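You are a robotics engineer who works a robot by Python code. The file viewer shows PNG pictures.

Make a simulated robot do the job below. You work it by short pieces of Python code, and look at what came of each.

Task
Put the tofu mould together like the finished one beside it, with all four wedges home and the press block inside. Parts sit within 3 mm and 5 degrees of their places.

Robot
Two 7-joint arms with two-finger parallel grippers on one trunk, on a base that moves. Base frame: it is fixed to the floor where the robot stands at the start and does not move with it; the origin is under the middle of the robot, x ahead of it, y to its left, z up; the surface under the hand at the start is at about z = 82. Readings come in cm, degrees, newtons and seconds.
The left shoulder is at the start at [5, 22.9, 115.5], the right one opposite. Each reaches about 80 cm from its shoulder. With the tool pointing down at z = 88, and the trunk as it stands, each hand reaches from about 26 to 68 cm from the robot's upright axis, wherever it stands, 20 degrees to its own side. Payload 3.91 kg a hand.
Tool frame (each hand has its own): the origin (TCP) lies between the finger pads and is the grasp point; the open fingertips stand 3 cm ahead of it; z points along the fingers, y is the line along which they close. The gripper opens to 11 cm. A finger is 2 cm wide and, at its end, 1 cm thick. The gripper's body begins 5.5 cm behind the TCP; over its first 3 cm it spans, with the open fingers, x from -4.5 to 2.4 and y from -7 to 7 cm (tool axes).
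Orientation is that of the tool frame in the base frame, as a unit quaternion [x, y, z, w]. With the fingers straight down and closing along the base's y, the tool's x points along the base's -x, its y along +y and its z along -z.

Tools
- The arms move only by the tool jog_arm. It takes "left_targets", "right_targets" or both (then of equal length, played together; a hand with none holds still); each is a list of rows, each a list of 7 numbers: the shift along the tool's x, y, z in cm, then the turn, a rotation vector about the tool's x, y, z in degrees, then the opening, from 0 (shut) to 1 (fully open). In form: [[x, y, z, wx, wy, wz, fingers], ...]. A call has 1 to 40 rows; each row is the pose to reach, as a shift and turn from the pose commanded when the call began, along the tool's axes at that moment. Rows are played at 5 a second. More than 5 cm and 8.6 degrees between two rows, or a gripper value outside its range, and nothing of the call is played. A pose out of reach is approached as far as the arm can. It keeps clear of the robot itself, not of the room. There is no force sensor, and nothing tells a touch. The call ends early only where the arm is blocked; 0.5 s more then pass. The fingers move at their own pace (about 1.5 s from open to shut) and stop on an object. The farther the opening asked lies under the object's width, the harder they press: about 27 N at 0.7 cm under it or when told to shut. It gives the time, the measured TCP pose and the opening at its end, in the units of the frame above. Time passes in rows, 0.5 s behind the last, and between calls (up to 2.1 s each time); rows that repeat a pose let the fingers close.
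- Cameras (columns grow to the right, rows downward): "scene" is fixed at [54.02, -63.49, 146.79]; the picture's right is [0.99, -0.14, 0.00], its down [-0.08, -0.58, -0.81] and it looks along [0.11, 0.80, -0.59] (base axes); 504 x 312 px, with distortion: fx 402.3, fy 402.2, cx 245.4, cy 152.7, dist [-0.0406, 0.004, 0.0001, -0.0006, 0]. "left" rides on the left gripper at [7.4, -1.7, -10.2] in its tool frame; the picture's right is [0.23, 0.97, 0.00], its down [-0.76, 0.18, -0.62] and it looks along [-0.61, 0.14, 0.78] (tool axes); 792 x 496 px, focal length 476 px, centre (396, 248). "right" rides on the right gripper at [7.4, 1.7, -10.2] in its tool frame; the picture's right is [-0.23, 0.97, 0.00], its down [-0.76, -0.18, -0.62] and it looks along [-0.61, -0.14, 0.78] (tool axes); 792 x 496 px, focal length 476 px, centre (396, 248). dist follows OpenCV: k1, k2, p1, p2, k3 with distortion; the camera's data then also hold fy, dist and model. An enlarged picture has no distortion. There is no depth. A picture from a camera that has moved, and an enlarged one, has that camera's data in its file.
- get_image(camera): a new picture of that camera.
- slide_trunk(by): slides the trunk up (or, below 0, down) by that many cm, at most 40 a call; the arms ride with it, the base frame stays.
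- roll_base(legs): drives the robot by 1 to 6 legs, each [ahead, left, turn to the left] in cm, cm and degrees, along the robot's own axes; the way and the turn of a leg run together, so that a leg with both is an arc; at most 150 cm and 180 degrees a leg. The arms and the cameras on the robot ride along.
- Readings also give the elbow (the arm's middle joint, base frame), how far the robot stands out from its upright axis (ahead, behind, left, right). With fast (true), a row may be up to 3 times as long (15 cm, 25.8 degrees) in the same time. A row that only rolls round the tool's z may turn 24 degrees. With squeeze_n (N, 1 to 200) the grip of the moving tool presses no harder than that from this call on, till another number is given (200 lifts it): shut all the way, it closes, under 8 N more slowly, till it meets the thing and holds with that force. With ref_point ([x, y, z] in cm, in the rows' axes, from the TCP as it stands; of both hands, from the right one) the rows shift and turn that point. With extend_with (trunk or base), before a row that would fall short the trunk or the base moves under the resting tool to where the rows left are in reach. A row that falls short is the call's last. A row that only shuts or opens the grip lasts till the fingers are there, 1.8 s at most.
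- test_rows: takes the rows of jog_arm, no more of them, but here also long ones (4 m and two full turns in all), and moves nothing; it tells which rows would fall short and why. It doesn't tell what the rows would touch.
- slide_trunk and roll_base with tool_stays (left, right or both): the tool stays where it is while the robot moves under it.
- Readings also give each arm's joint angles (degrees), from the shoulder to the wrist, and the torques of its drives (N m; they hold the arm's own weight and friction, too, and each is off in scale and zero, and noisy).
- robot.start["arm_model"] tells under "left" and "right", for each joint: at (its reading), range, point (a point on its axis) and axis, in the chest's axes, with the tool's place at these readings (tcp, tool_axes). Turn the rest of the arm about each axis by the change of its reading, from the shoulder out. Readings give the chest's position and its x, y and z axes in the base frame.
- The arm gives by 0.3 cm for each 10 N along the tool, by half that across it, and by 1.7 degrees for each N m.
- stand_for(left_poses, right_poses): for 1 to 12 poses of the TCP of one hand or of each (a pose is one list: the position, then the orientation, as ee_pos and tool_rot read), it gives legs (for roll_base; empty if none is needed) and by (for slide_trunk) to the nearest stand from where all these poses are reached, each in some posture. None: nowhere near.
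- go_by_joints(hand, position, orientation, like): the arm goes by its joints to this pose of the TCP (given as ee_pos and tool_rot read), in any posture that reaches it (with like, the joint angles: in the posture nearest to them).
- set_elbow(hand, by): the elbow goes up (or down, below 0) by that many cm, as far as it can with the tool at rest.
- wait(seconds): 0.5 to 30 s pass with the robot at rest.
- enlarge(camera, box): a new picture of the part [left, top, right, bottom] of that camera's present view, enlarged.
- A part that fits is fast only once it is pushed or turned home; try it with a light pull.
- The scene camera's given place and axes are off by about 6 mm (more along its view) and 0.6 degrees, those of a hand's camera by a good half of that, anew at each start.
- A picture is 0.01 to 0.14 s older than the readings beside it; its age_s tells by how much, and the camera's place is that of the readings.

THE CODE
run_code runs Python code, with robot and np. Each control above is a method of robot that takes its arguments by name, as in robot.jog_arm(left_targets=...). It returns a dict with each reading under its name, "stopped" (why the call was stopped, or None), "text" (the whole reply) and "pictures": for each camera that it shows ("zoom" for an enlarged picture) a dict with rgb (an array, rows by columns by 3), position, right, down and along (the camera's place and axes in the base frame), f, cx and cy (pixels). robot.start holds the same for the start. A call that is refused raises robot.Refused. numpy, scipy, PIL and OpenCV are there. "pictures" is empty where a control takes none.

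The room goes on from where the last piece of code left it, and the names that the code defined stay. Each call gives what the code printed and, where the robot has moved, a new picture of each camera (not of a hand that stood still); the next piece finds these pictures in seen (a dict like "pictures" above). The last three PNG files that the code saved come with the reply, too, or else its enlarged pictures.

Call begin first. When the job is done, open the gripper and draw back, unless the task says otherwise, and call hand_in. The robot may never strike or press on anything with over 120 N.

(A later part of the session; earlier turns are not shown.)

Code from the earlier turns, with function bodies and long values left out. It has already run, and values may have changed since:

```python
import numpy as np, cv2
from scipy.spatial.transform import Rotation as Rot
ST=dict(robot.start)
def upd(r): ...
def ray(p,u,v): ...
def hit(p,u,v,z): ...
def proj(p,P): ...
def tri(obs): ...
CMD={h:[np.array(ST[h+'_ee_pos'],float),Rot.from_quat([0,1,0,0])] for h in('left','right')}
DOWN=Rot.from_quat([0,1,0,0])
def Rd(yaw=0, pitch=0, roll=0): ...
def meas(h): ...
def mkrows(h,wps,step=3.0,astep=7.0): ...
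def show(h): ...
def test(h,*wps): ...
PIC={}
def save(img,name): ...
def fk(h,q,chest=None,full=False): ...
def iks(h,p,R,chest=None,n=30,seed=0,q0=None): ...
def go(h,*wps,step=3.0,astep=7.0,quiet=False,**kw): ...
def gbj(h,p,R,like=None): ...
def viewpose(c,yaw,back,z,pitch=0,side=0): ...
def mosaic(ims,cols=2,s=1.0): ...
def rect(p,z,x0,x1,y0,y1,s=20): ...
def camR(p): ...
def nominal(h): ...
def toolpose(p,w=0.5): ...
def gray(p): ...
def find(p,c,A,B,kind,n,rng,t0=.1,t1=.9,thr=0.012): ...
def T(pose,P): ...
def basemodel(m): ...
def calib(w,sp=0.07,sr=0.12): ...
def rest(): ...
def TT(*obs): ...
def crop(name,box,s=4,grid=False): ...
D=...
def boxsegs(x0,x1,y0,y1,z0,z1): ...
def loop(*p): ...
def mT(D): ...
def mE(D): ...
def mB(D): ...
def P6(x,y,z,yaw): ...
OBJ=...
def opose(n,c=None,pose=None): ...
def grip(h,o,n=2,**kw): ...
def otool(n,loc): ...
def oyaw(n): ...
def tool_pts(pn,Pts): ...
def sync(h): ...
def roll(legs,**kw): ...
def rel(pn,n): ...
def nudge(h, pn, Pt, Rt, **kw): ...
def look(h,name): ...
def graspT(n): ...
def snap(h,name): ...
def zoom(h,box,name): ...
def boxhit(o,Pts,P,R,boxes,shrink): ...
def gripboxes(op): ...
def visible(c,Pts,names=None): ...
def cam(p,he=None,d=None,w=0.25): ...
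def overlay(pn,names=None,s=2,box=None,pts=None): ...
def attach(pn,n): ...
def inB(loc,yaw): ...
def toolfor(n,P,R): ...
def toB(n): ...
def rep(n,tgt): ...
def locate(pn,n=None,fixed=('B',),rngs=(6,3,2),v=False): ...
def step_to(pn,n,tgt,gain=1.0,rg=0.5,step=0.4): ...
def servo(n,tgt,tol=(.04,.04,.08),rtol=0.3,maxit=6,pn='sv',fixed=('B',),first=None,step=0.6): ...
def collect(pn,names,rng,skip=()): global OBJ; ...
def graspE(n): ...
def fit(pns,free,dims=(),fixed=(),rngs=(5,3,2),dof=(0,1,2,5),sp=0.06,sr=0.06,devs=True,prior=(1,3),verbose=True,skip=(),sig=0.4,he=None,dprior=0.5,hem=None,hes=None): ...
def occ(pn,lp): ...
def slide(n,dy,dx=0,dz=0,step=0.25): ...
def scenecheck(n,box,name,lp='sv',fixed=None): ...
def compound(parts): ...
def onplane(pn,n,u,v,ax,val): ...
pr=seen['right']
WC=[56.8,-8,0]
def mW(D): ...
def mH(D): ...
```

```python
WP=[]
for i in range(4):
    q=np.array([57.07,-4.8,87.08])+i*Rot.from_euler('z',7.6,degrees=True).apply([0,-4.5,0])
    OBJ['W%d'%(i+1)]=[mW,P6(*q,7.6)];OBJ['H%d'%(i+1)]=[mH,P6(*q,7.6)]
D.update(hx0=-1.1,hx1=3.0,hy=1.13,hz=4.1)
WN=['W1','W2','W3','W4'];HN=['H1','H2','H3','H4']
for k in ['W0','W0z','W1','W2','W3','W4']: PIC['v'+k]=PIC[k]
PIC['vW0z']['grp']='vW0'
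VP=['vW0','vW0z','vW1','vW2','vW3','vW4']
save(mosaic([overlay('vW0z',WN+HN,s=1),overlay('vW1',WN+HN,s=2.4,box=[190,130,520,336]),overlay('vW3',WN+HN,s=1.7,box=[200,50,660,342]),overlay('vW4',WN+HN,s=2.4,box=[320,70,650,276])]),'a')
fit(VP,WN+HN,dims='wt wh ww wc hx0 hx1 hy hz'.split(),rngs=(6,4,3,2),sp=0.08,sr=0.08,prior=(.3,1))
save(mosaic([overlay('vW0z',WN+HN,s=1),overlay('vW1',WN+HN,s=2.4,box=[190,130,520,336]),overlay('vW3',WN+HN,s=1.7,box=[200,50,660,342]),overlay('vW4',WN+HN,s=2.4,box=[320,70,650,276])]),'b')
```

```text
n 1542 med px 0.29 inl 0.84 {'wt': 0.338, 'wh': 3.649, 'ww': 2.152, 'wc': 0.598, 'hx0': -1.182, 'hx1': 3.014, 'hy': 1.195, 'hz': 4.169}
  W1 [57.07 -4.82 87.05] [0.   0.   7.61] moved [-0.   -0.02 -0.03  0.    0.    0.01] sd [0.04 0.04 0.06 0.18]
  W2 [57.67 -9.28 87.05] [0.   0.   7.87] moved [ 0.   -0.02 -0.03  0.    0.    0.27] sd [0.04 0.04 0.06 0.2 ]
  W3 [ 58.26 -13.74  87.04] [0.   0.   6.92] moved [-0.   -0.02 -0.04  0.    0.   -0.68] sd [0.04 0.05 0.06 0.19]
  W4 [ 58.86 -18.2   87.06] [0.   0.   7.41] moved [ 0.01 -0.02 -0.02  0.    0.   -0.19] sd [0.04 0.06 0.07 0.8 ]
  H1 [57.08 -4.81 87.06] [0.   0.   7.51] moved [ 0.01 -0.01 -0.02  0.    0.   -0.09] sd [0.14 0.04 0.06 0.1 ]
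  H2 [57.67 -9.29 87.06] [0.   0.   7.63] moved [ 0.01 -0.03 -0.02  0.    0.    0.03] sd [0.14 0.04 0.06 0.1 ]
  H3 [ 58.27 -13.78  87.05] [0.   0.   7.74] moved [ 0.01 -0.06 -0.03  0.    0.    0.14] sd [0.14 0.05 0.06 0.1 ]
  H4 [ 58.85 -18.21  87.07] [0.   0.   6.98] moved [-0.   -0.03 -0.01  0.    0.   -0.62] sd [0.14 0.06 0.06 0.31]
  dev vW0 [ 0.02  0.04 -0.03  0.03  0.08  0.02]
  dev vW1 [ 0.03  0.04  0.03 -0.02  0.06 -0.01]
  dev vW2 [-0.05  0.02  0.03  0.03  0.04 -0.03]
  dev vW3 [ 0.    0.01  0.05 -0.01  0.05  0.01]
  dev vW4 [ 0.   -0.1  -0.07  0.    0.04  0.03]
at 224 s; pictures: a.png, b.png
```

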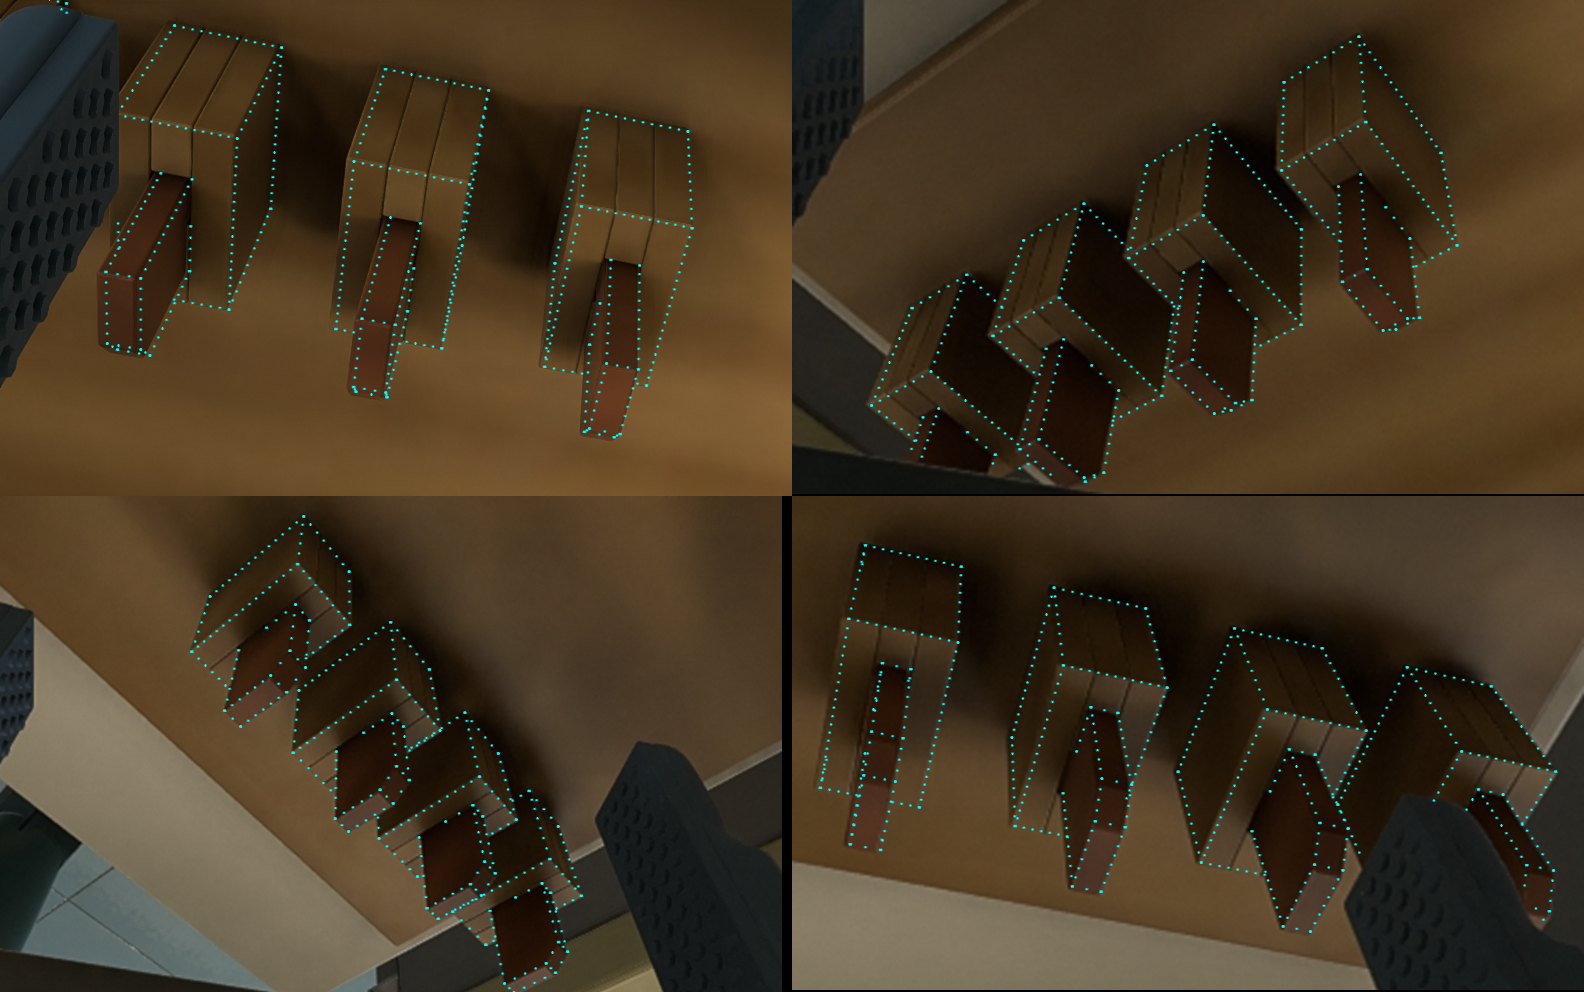

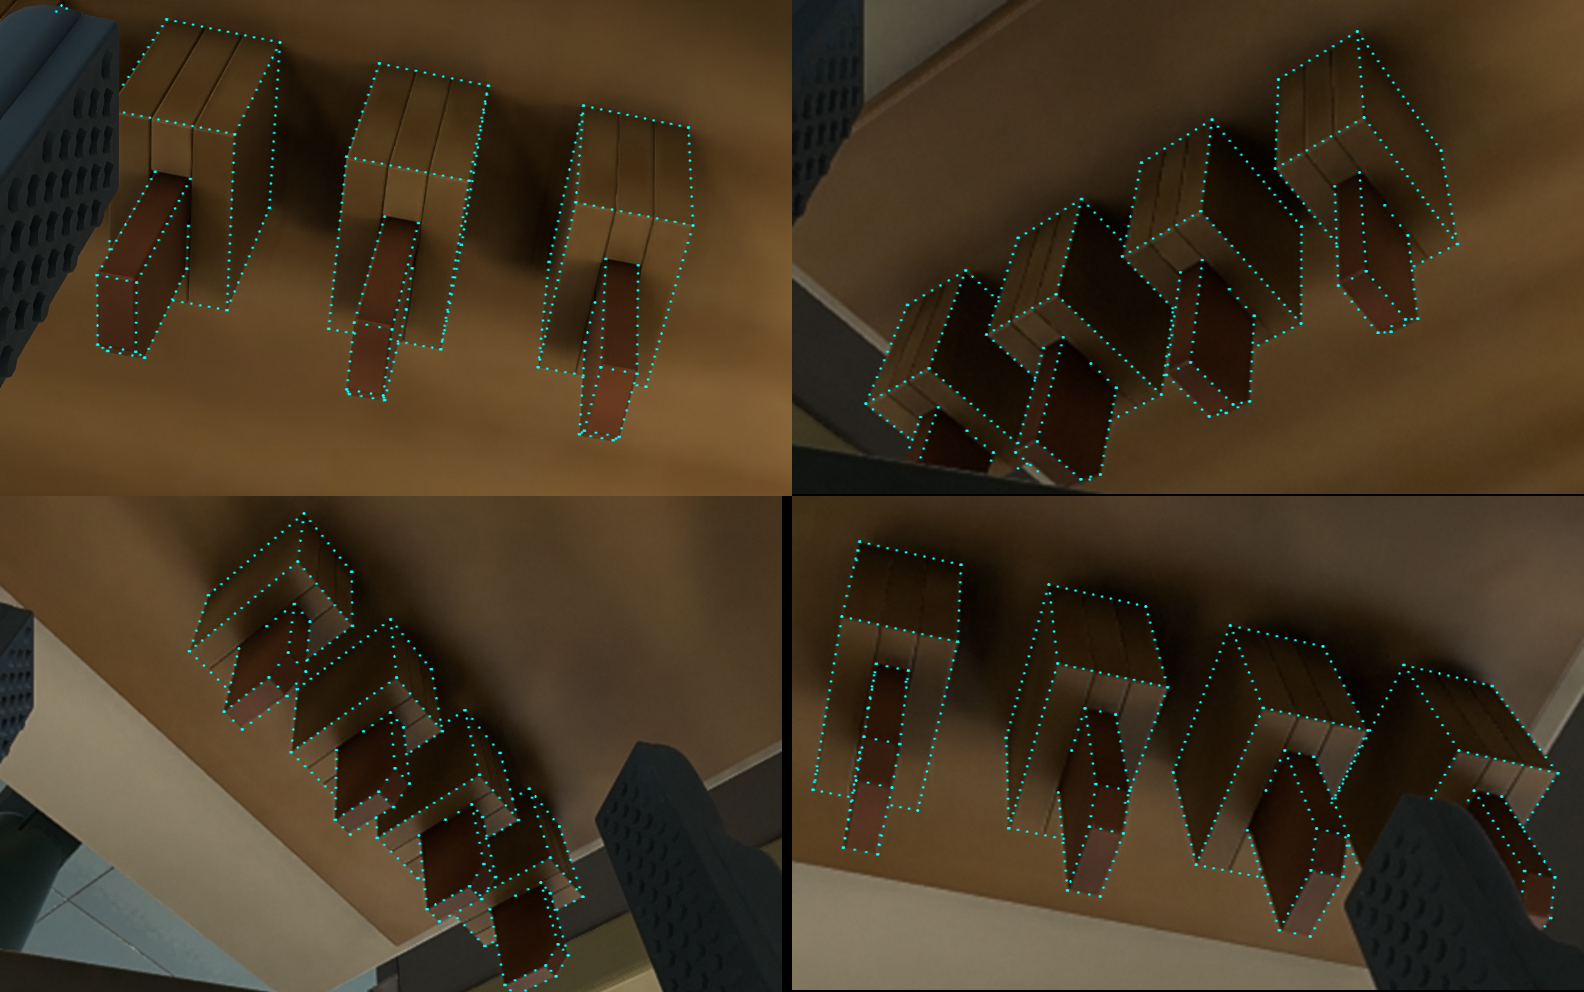

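```python
D.update(wh=3.62,ww=2.17,wt=0.345)
def graspW(n): return otool(n,[1.1,0,4.7]),Rd(7.55-180)
def WH(): return [n for n in WN if n in LEFTW]+HN
LEFTW=list(WN)
FLIP=Rot.from_euler('z',180,degrees=True)
def showrel(pn,n):
    p,R=rel(pn,n);print(n,'in tool',p,np.degrees((R*(DOWN*FLIP).inv()).as_rotvec()))
Pg,Rg=graspW('W1')
go('left',(Pg+[0,0,6],Rg,0.28))
look('left','G12'); fit(['G12'],[],fixed=WH(),rngs=(6,3,2),sp=0.1,sr=0.08)
go('left',nudge('left','G12',Pg,Rg),step=1.2)
look('left','G13'); fit(['G13'],[],fixed=WH(),rngs=(6,3,2),sp=0.1,sr=0.08); showrel('G13','W1')
save(overlay('G13',s=2),'a')
```

```text
left t 224.9 pos [57.93 -4.65 97.91] err [-0.23  0.02  0.16] rot err [-0.11 -0.12 -0.33] open 4.98 elb [45.01, 22.56, 115.94] J [85.0, 15.7, -85.9, 84.5, 84.8, -92.1, -104.3] chest 118.44
n 286 med px 0.37 inl 0.77 {}
  dev G12 [-0.1   0.03 -0.02 -0.02  0.04  0.01]
left t 227.1 pos [58.5  -4.52 91.82] err [-0.03  0.17  0.11] rot err [-0.01 -0.03 -0.38] open 3.11 elb [44.92, 22.14, 112.93] J [79.1, 15.0, -88.8, 81.7, 79.9, -86.9, -106.0] chest 118.44
n 298 med px 0.32 inl 0.73 {}
  dev G13 [-0.04 -0.02  0.05  0.06 -0.01 -0.01]
W1 in tool [-1.13  0.05  4.63] [-0.05 -0.03 -0.23]
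at 228 s; pictures: scene, left, a.png
```

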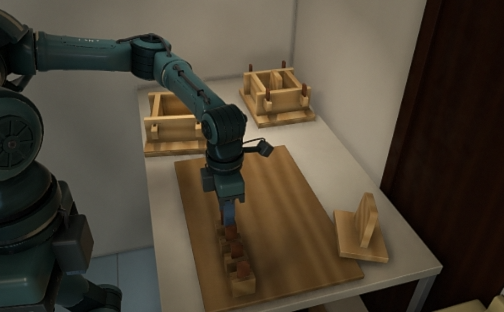

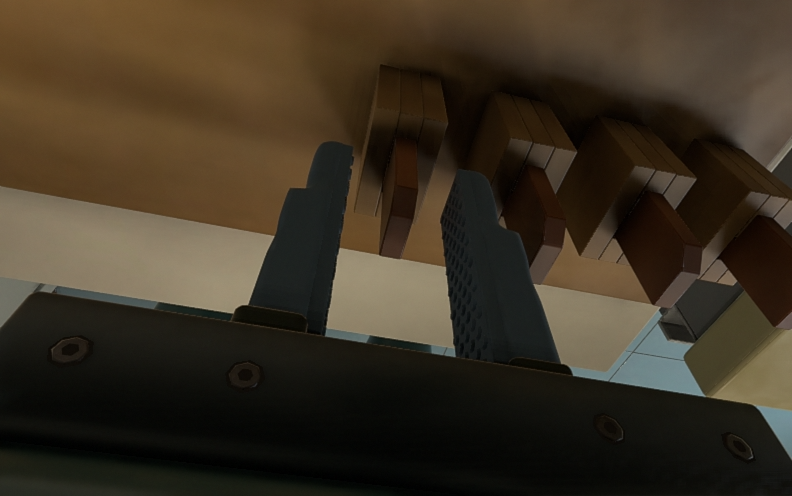

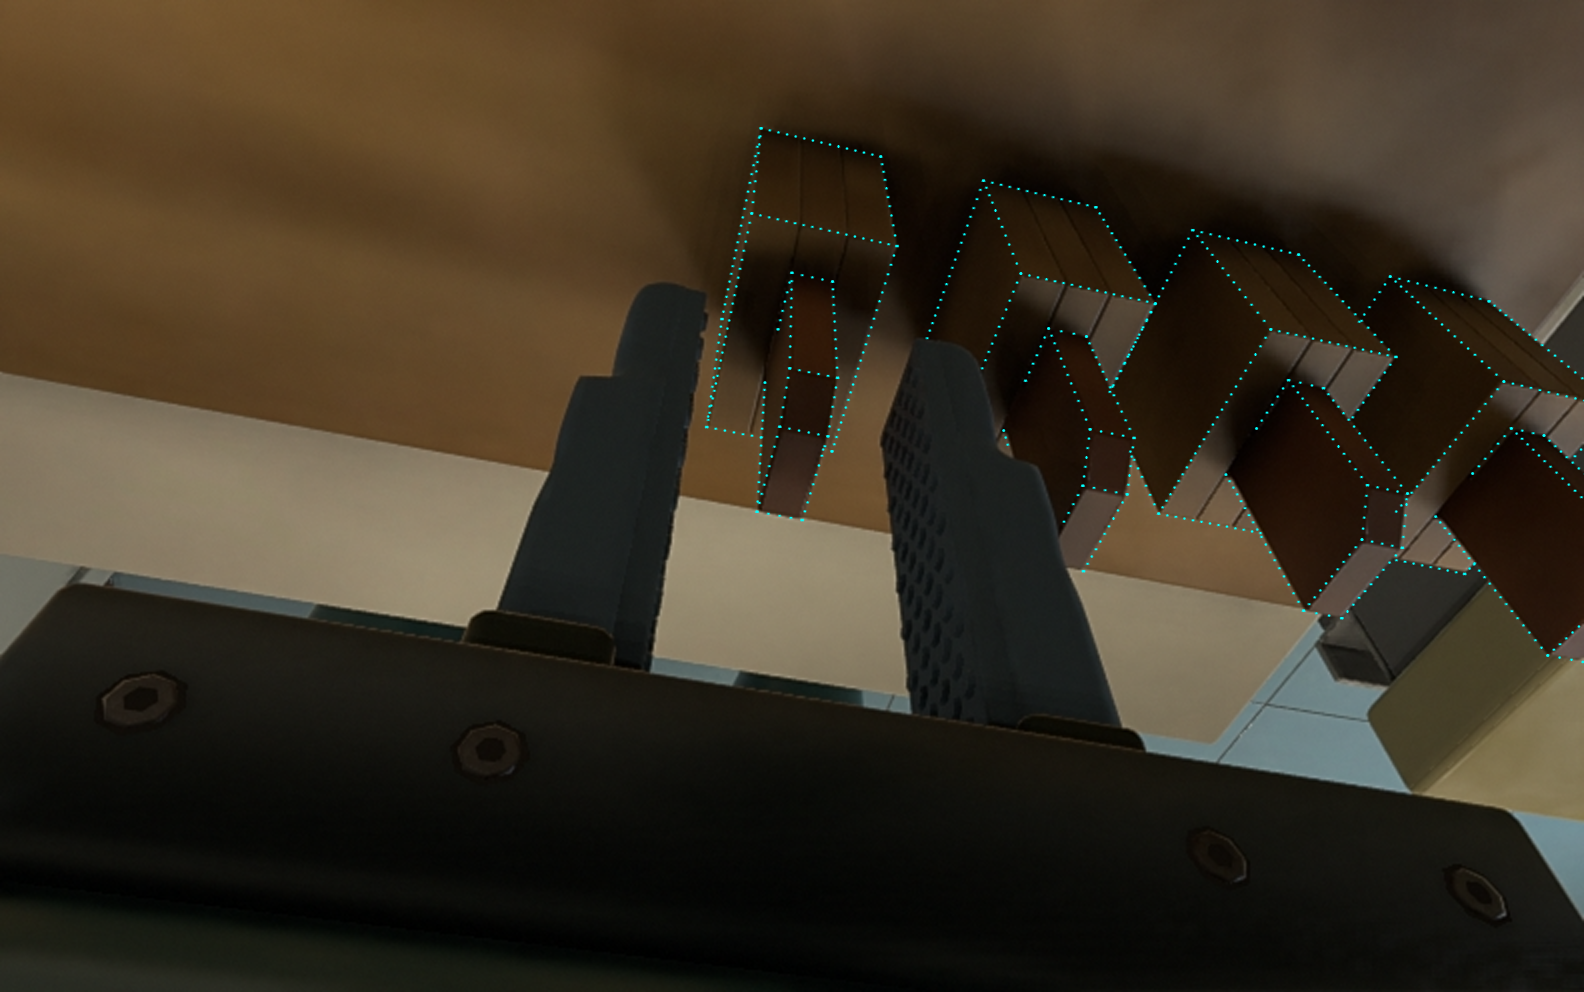

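```python
grip('left',0.12,1,quiet=True); grip('left',0.0,3)
look('left','G14'); fit(['G14'],[],fixed=WH(),rngs=(4,2),sp=0.1,sr=0.08); showrel('G14','W1')
HELD={'W1':rel('G14','W1')}; LEFTW.remove('W1')
p0=CMD['left'][0]
go('left',(p0+[0,0,1],None,None,0.4),(p0+[0,0,5],None,None,0.8),(p0+[0,0,8],None,None,1.5))
look('left','G15'); fit(['G15'],[],fixed=WH(),rngs=(6,3,2),sp=0.1,sr=0.08); attach('G15','W1')
zoom('left',[340,60,500,260],'G15z');PIC['G15z']['d']=PIC['G15']['d']
u,v=proj(cam(PIC['S0']),otool('W1',[1,0,0]))[0]
zoom('scene',[u-42,v-26,u+42,v+26],'S8')
save(overlay('G15z',['W1'],s=2),'a');save(overlay('S8',['W1']+HN,s=3),'b')
```

```text
left t 229.1 pos [58.49 -4.53 91.87] err [-0.04  0.16  0.16] rot err [-0.11 -0.16 -0.04] open 0.56 elb [44.92, 22.14, 112.93] J [79.2, 15.1, -88.8, 81.7, 79.8, -86.9, -105.7] chest 118.44
n 274 med px 0.36 inl 0.79 {}
  dev G14 [-0.05  0.08  0.02 -0.06 -0.04 -0.  ]
W1 in tool [-1.14  0.06  4.63] [ 0.14 -0.13  0.06]
left t 232.1 pos [58.48 -4.55 99.77] err [-0.05  0.14  0.06] rot err [-0.12 -0.04 -0.04] open 0.56 elb [45.02, 22.2, 116.91] J [85.7, 15.3, -84.3, 83.2, 85.3, -94.0, -105.0] chest 118.8
n 241 med px 0.33 inl 0.76 {}
  dev G15 [ 0.    0.06 -0.04 -0.05  0.    0.05]
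at 233 s; pictures: scene, left, a.png, b.png
```

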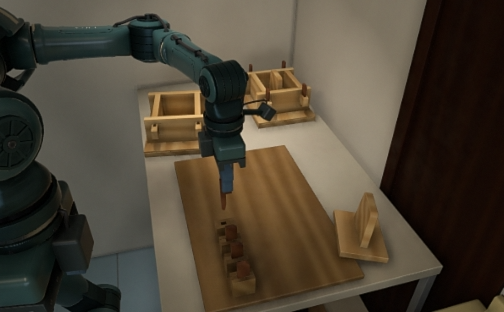

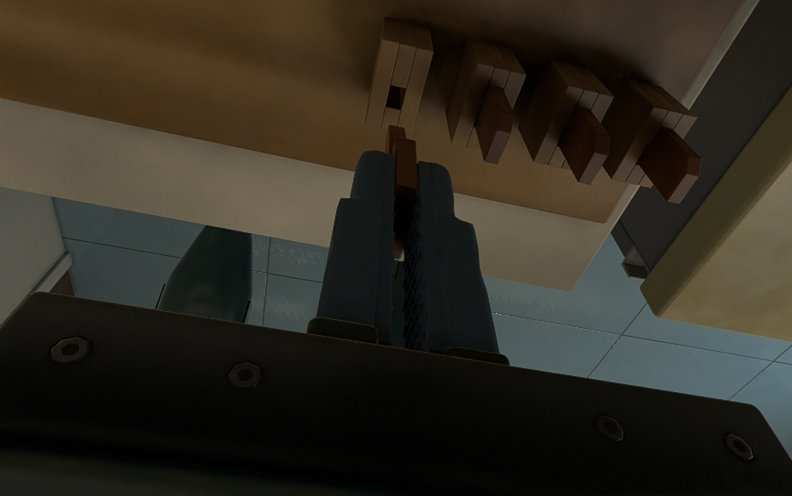

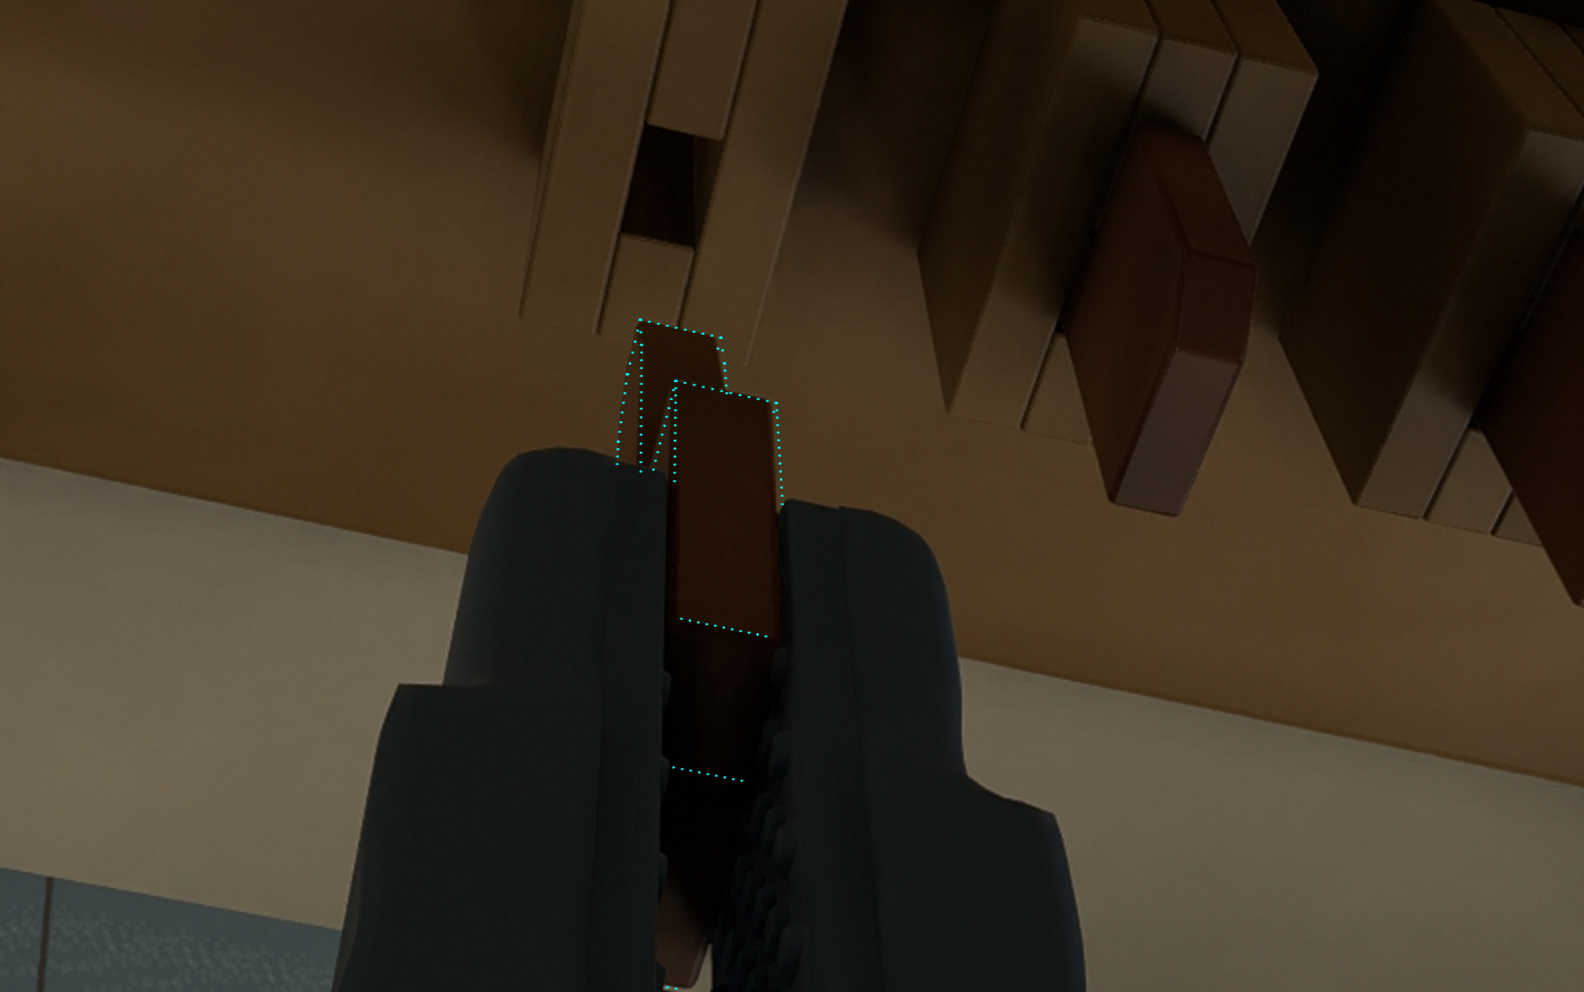

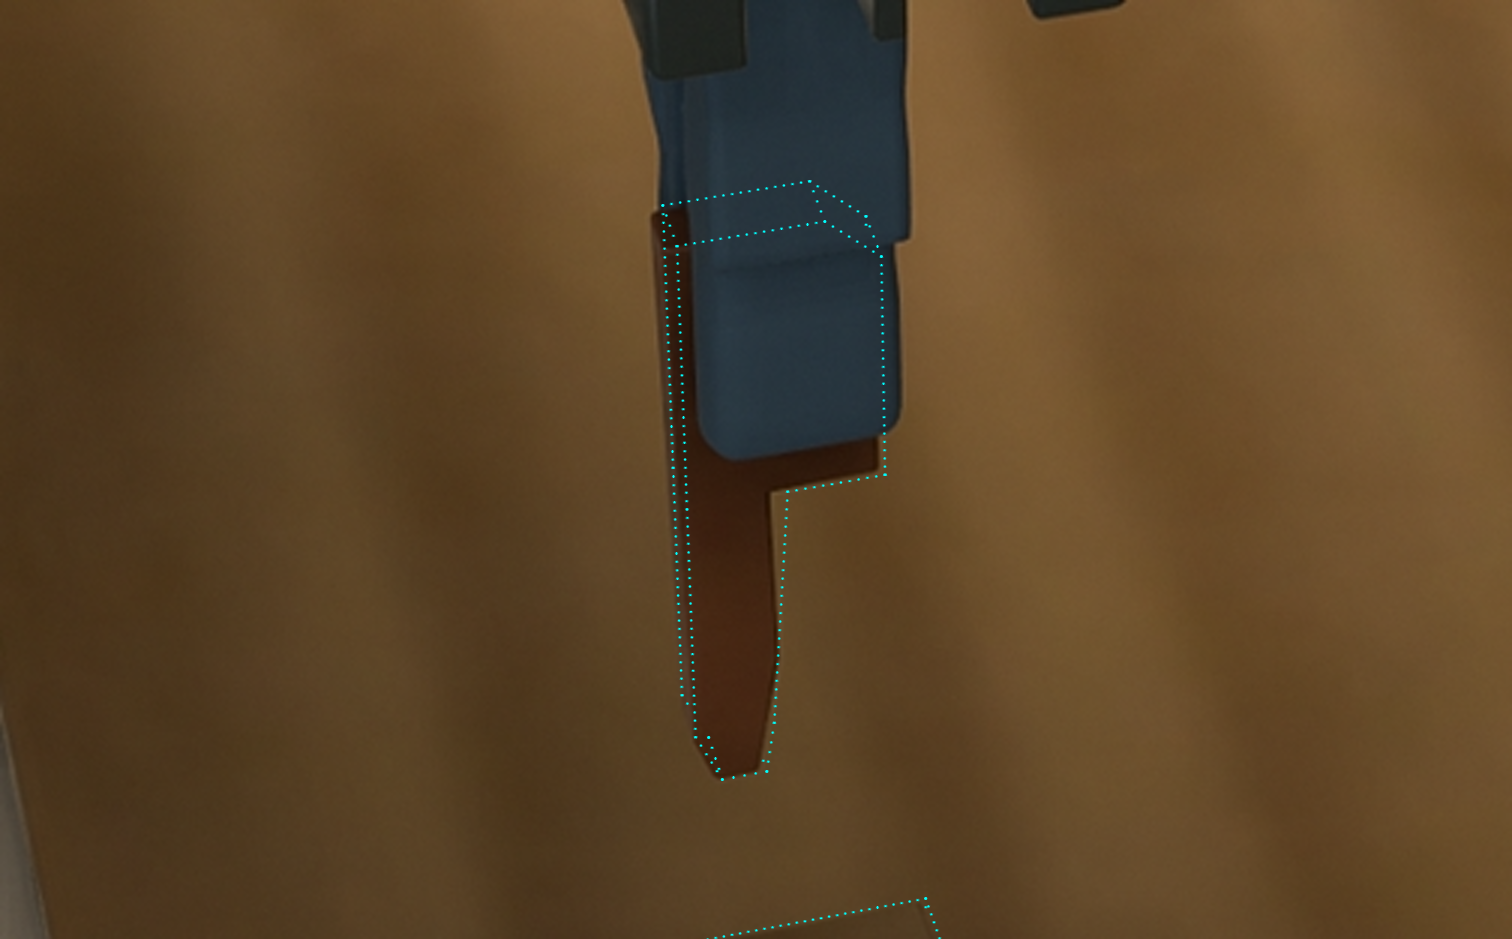

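```python
D.update(ws=1.0,ws2=1.0,wl3=2.2,wx0=0.25,wx1=0.75)
def mW(D):
    t,h,w,c=D['wt'],D['wh'],D['ww'],D['wc']
    o=[(0,-D['wl2']),(0,0),(0,h),(w-c,h),(w,h-c),(w,0),(D['ws'],0),(D['ws2'],-D['wl3']),(D['wx1'],-D['wl']),(D['wx0'],-D['wl'])];S=[]
    for y in(-t,t): S+=loop(*[[x,y,z] for x,z in o])
    S+=[([x,-t,z],[x,t,z]) for x,z in o[2:6]+o[8:]]
    return [(a,b,'step') for a,b in S],[[0,w-c,-t,t,0,h],[0,w-c/2,-t,t,0,h-c/2],[0,w,-t,t,0,h-c],[0,D['ws2'],-t,t,-D['wl3'],0.1],[0,.85,-t,t,-D['wl2'],0.1],[D['wx0'],D['wx1'],-t,t,-D['wl'],0]]
for n in WN: OBJ[n][0]=mW
def refine_held(pn,n,v=True):
    attach(pn,n)
    fit([pn],[n],rngs=(5,3),devs=False,dof=(0,1,2,3,4,5),prior=(.04,.25),verbose=v,sig=0.3)
    HELD[n]=rel(pn,n); showrel(pn,n)
refine_held('G15z','W1')
def BtoL(X):
    P,R=OBJ['B'][1]; return R.inv().apply(X-P)
def wtarget(t,s,z,out=0.09):
    # t: tenoned wall, s=+1 far end / -1 near end
    hx=BtoL(otool(t,[s*8.65,0,D['z1']]))
    e='E1' if s>0 else 'E2'
    P,R=OBJ[e][1]; ex=R.inv().apply(otool(t,[s*8.1,0,D['z1']])-P)
    face=BtoL(otool(e,[ex[0],s*D['te'],6.5]))
    return np.array([hx[0],face[1]+s*out,hx[2]+z,90*s+(oyaw(t)-oyaw('B')-90)])
FX=('B','T1','T2','E1','E2')
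tg=wtarget('T2',1,6.5,0.3); print(tg,wtarget('T1',1,0),wtarget('T2',-1,0),wtarget('T1',-1,0))
Pt,Rt=toolfor('W1',*inB(tg[:3],tg[3])); print(Pt)
p0=CMD['left'][0]
go('left',([p0[0],p0[1],105],),([Pt[0],Pt[1],105],Rt),step=2.5,astep=6)
go('left',(Pt,Rt),step=1.5)
look('left','sv'); locate('sv','W1',fixed=FX,v=True); rep('W1',tg)
save(overlay('sv',s=2),'a')
```

```text
n 68 med px 0.27 inl 0.78 {}
  W1 [57.18 -4.8  94.99] [-0.1  -0.12  7.79] moved [-0.03  0.03 -0.02 -0.11 -0.26  0.19] sd [0.02 0.01 0.03 0.09 0.06 0.2 ]
W1 in tool [-1.14  0.04  4.65] [-0.    0.11 -0.12]
[ 5.78  8.42 12.45 90.3 ] [-5.83  8.27  5.95 90.18] [  5.87  -8.25   5.94 -89.7 ] [ -5.78  -8.18   5.94 -89.82]
[ 54.21  49.2  100.8 ]
left t 237.9 pos [ 54.2   49.34 104.98] err [-0.01  0.14 -0.02] rot err [ 0.03  0.24 -0.03] open 0.56 elb [25.29, 45.05, 118.06] J [81.9, 74.0, -69.0, 71.2, 83.6, -101.9, -95.4] chest 118.8
left t 239.1 pos [ 54.21  49.26 100.87] err [-0.    0.06  0.07] rot err [ 0.11  0.16 -0.11] open 0.56 elb [24.25, 45.31, 117.3] J [76.5, 74.7, -70.1, 72.1, 84.5, -95.5, -95.1] chest 118.8
n 202 med px 0.16 inl 0.92 {}
  dev sv [ 0.01  0.13  0.01 -0.03 -0.04 -0.09]
W1 in base [ 5.65  8.49 12.42] err [-0.13  0.08 -0.03] rot [ 0.07  0.11 -0.17]
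at 240 s; pictures: scene, left, a.png
```

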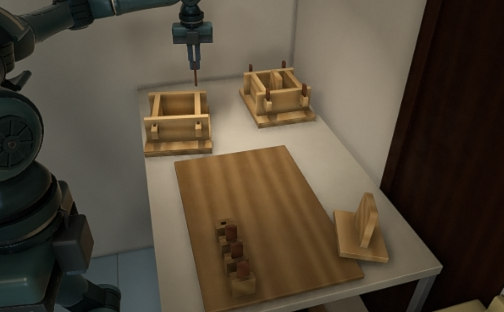

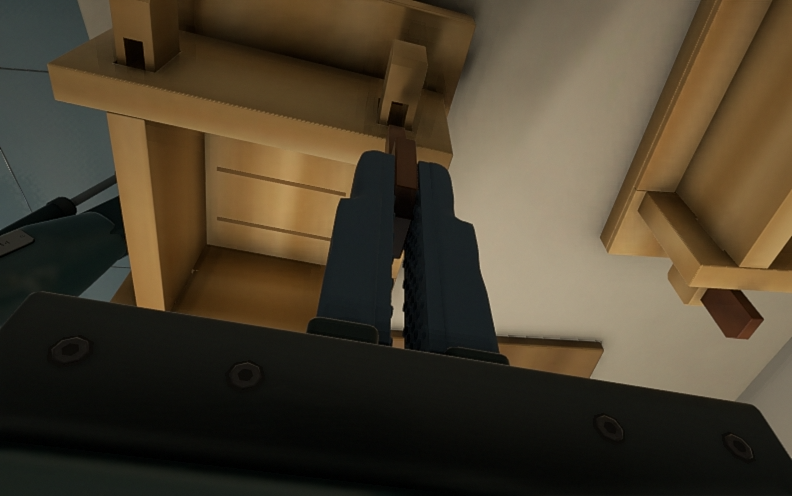

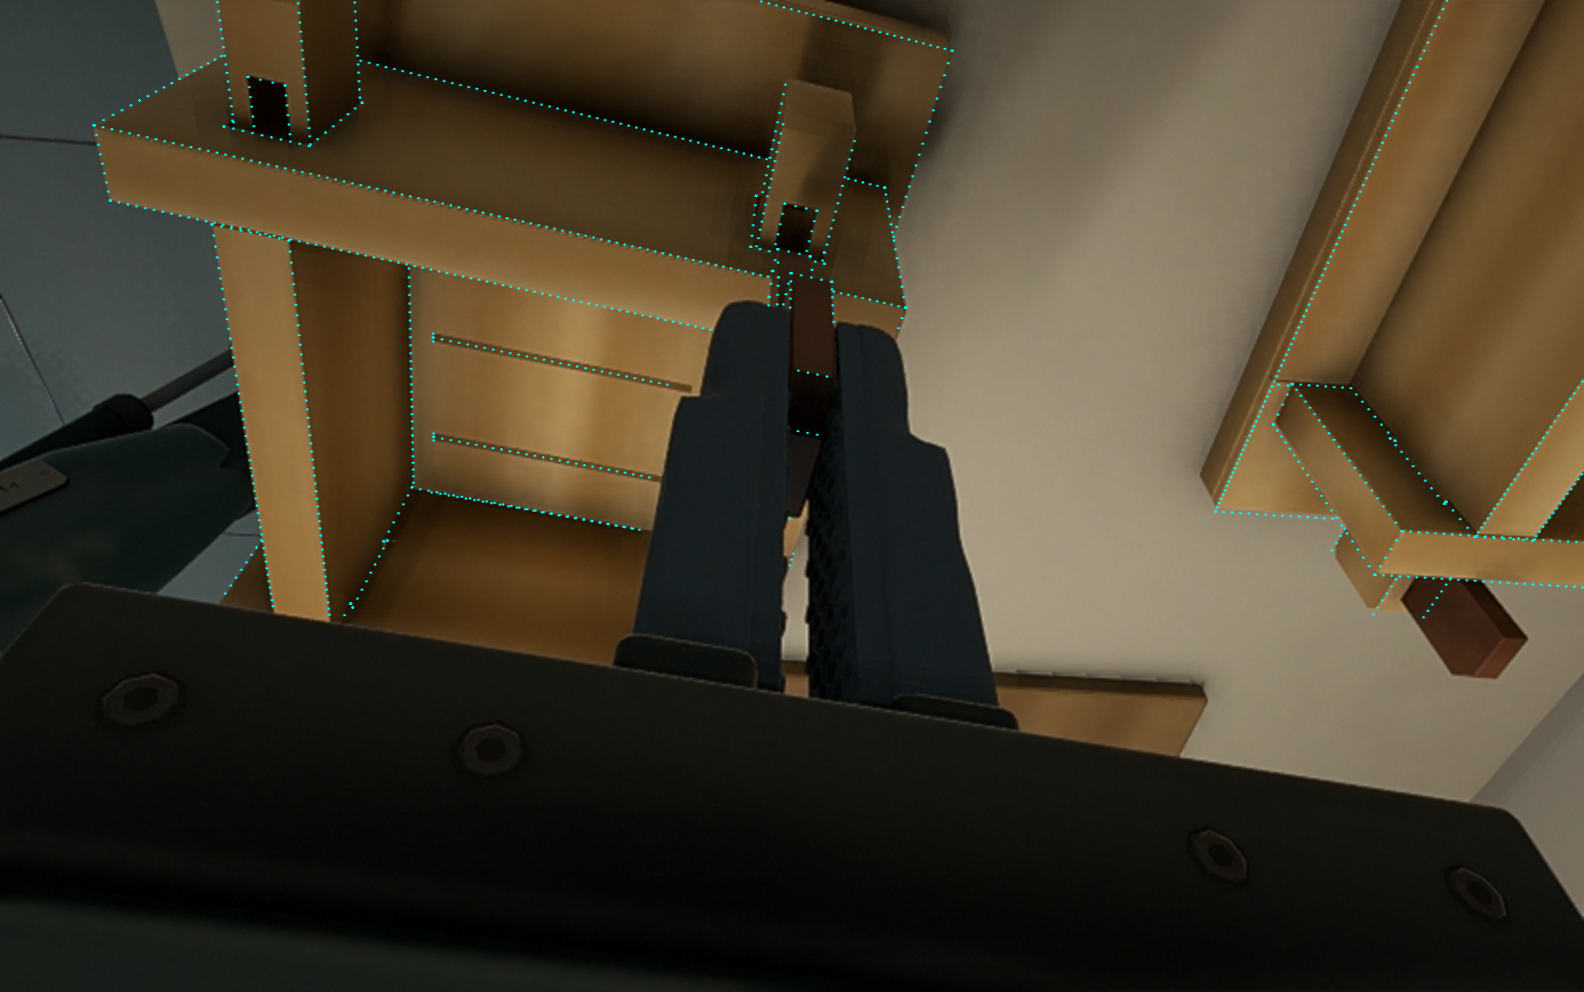

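```python
servo('W1',wtarget('T2',1,4.7,0.15),first='sv',fixed=FX,maxit=1)
tg=wtarget('T2',1,4.2,0.1)
ok=servo('W1',tg,first='sv',fixed=FX,tol=(.025,.05,.1),rtol=.6); print(ok)
zoom('left',[335,60,467,180],'svz');PIC['svz']['d']=PIC['sv']['d']
def bright(im,g=0.65): return (255*(im/255.)**g).astype(np.uint8)
save(bright(overlay('svz',['W1','T2','E1'],s=2)),'a')
```

```text
W1 in base [ 5.78  8.25 10.78] err [-0.   -0.02  0.13] rot [ 0.06  0.05 -0.19]
W1 in base [ 5.78  8.25 10.1 ] err [-0.    0.04 -0.05] rot [ 0.05  0.09 -0.19]
True
at 242 s; pictures: scene, left, a.png
```

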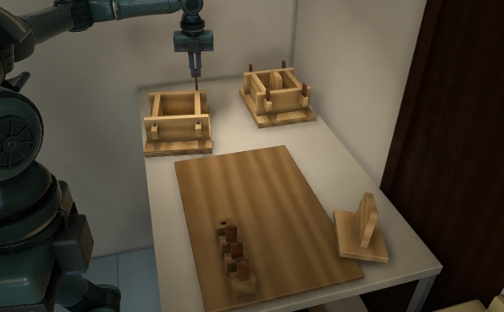

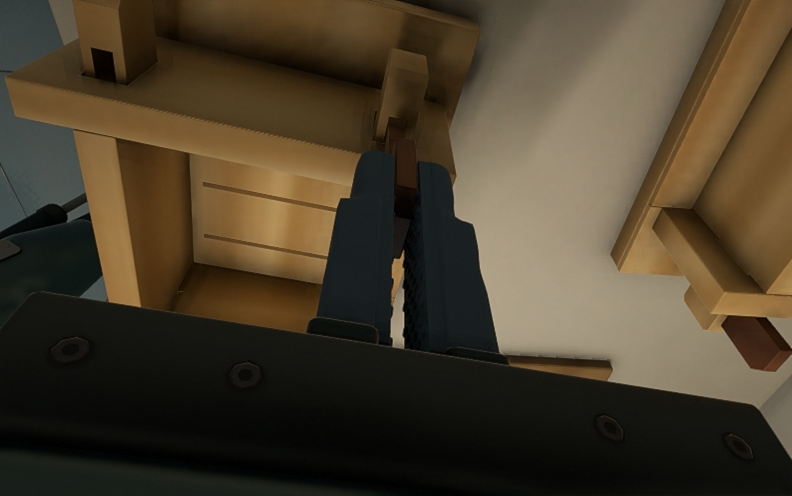

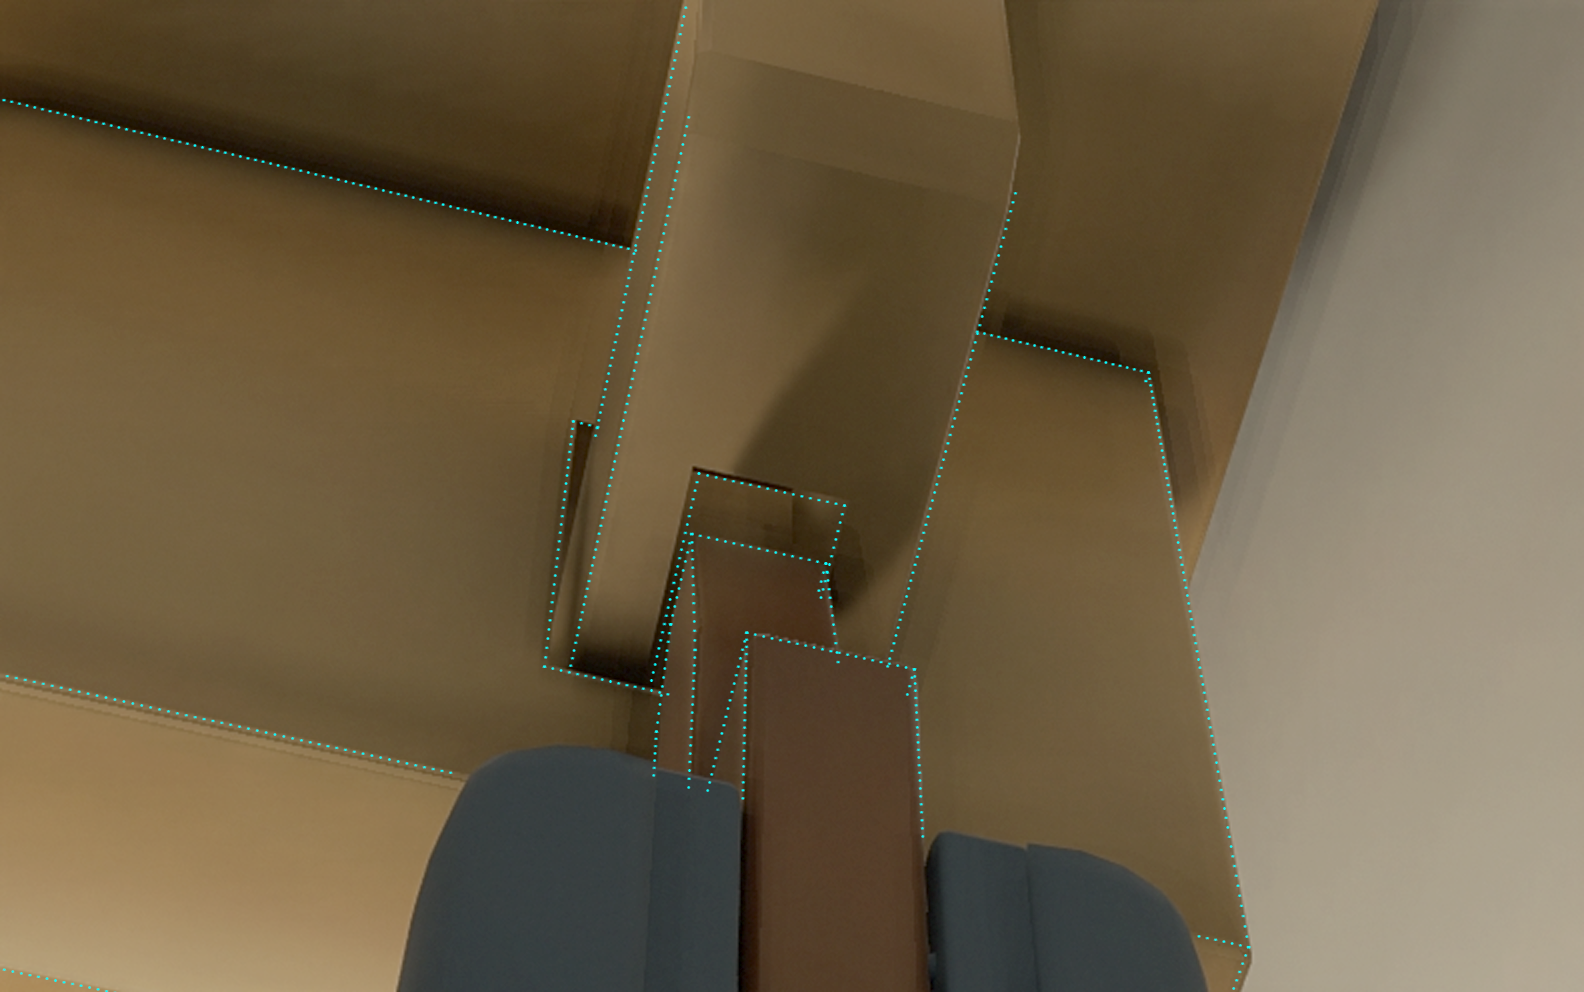

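```python
def wstep(n,t,s,dz,out=0.09,corr=True,step=0.25):
    p,R=toB(n); tg=wtarget(t,s,0,out)
    d=np.r_[(tg[:2]-p[:2])*(0.7 if corr else 0),dz]
    slide(n,d[1],dx=d[0],dz=dz,step=step)
    z0=p[2]
    look('left','sv'); locate('sv',n,fixed=FX); p,R=toB(n); c=cam(PIC['sv'])
    print('height over home %.2f'%(p[2]-tg[2]),'moved %.2f of %.2f'%(p[2]-z0,dz),'xy err',p[:2]-tg[:2],'rot',np.degrees((R*Rot.from_euler('z',-tg[3],degrees=True)).as_rotvec()),'lag z %.2f'%(c['P'][2]-CMD['left'][0][2]),'tq',ST['left_joint torques'][:4])
    return p[2]-z0-dz,p[2]-tg[2]
for dz in(-0.5,-0.8,-0.9,-0.7):
    e,hh=wstep('W1','T2',1,dz,corr=(dz!=-0.5))
    if e>0.2: break
zoom('left',[335,60,467,220],'svz');PIC['svz']['d']=PIC['sv']['d']
save(bright(overlay('svz',['W1','T2','E1'],s=2)),'a')
```

```text
height over home 3.58 moved -0.57 of -0.50 xy err [0.   0.05] rot [ 0.04  0.09 -0.16] lag z -0.01 tq [11.34, 3.79, 6.26, 0.83]
height over home 2.75 moved -0.83 of -0.80 xy err [-0.02 -0.06] rot [ 0.05  0.09 -0.18] lag z -0.04 tq [11.87, 4.36, 6.22, 0.78]
height over home 1.81 moved -0.94 of -0.90 xy err [ 0.   -0.04] rot [ 0.05  0.11 -0.15] lag z -0.08 tq [11.37, 4.14, 6.26, 0.92]
height over home 1.22 moved -0.59 of -0.70 xy err [-0.  0.] rot [ 0.06  0.11 -0.17] lag z 0.02 tq [11.57, 4.82, 6.2, 0.77]
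at 248 s; pictures: scene, left, a.png
```

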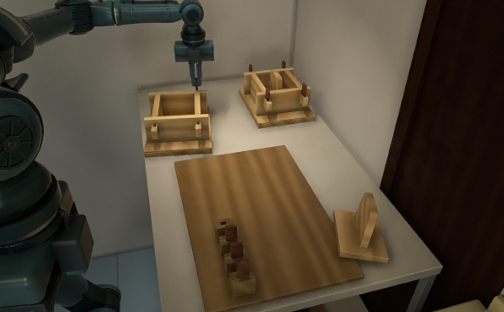

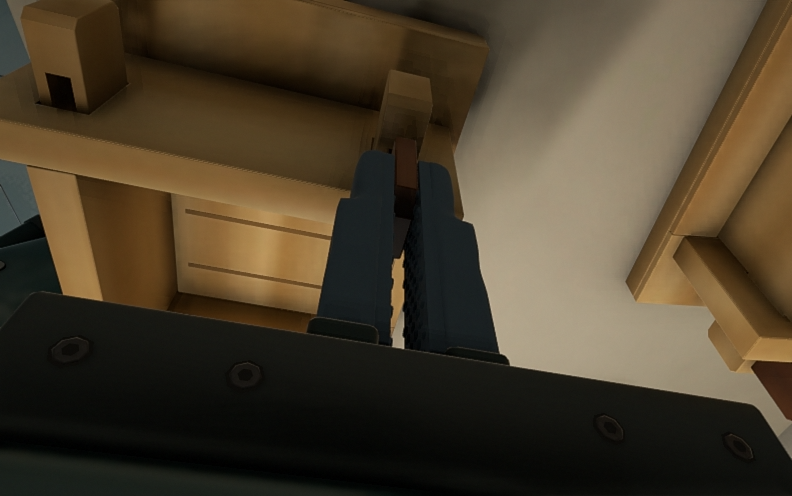

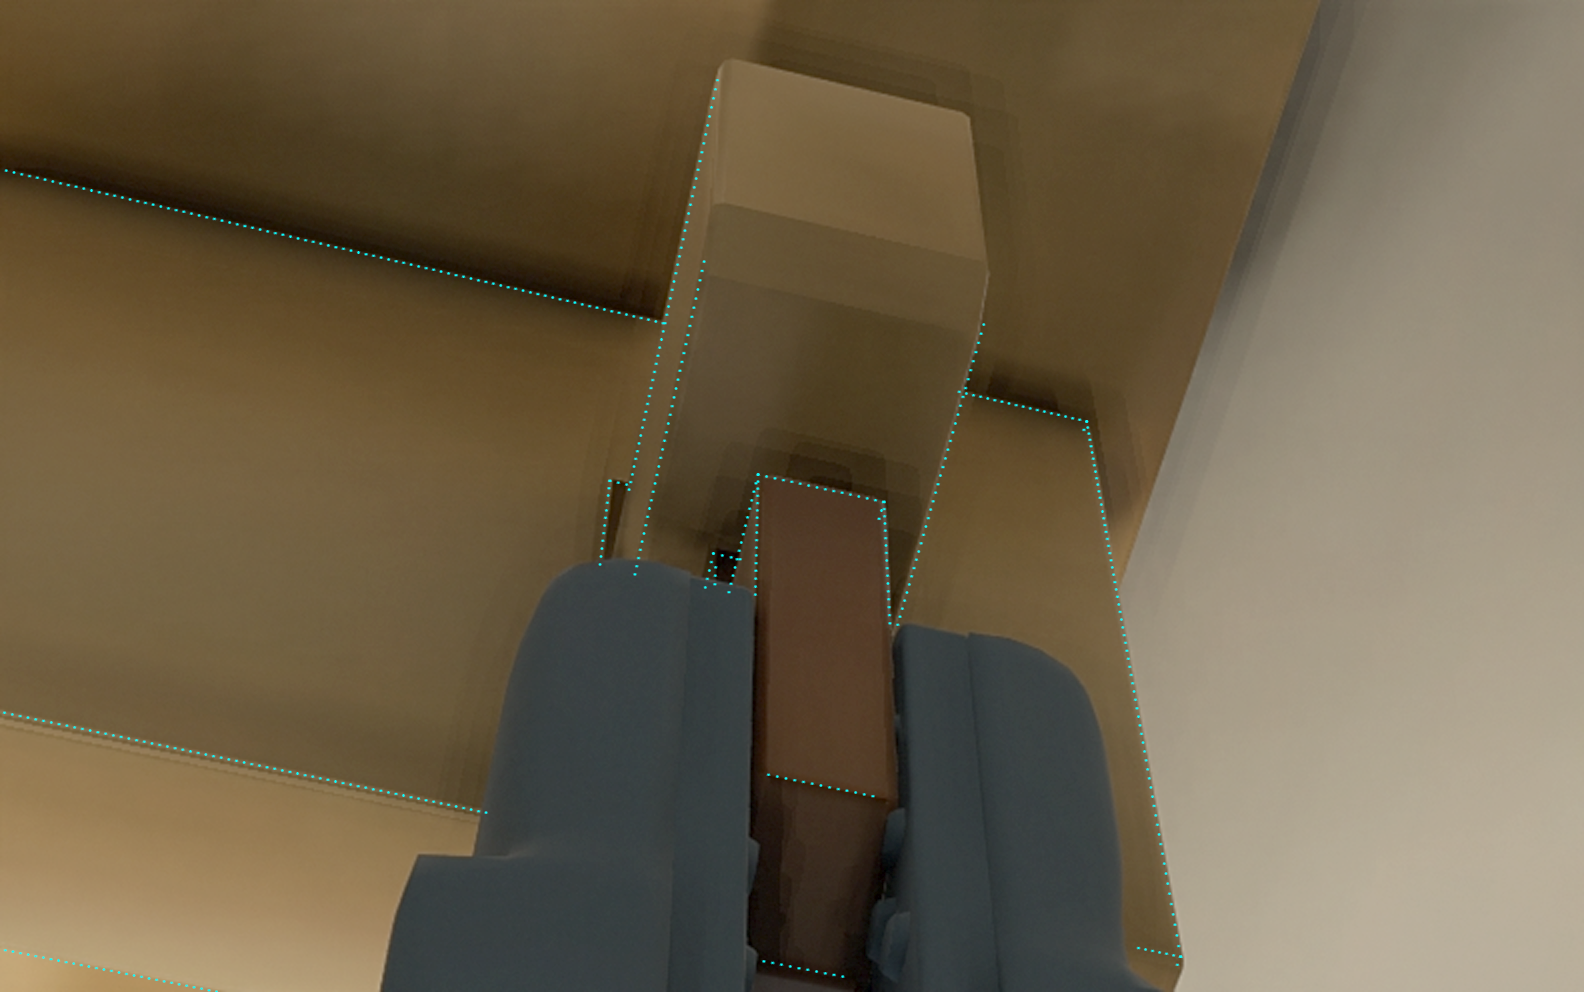

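```python
for dz in(-0.35,-0.3,-0.3,-0.3):
    e,hh=wstep('W1','T2',1,dz,corr=False,step=0.15)
    if hh<0.08: break
zoom('left',[335,60,467,220],'svz');PIC['svz']['d']=PIC['sv']['d']
save(bright(overlay('svz',['W1','T2','E1'],s=2)),'a')
```

```text
height over home 0.85 moved -0.37 of -0.35 xy err [-0.    0.02] rot [ 0.05  0.08 -0.17] lag z 0.01 tq [11.59, 4.45, 6.2, 0.82]
height over home 0.51 moved -0.34 of -0.30 xy err [-0.07 -0.04] rot [ 0.04  0.07 -0.18] lag z -0.03 tq [11.1, 5.18, 6.17, 0.74]
height over home 0.23 moved -0.28 of -0.30 xy err [ 0.   -0.02] rot [ 0.07  0.1  -0.18] lag z -0.02 tq [11.32, 4.24, 6.18, 0.78]
height over home -0.01 moved -0.24 of -0.30 xy err [ 0.02 -0.03] rot [ 0.08  0.08 -0.19] lag z 0.04 tq [10.65, 4.73, 5.66, 0.92]
at 253 s; pictures: scene, left, a.png
```

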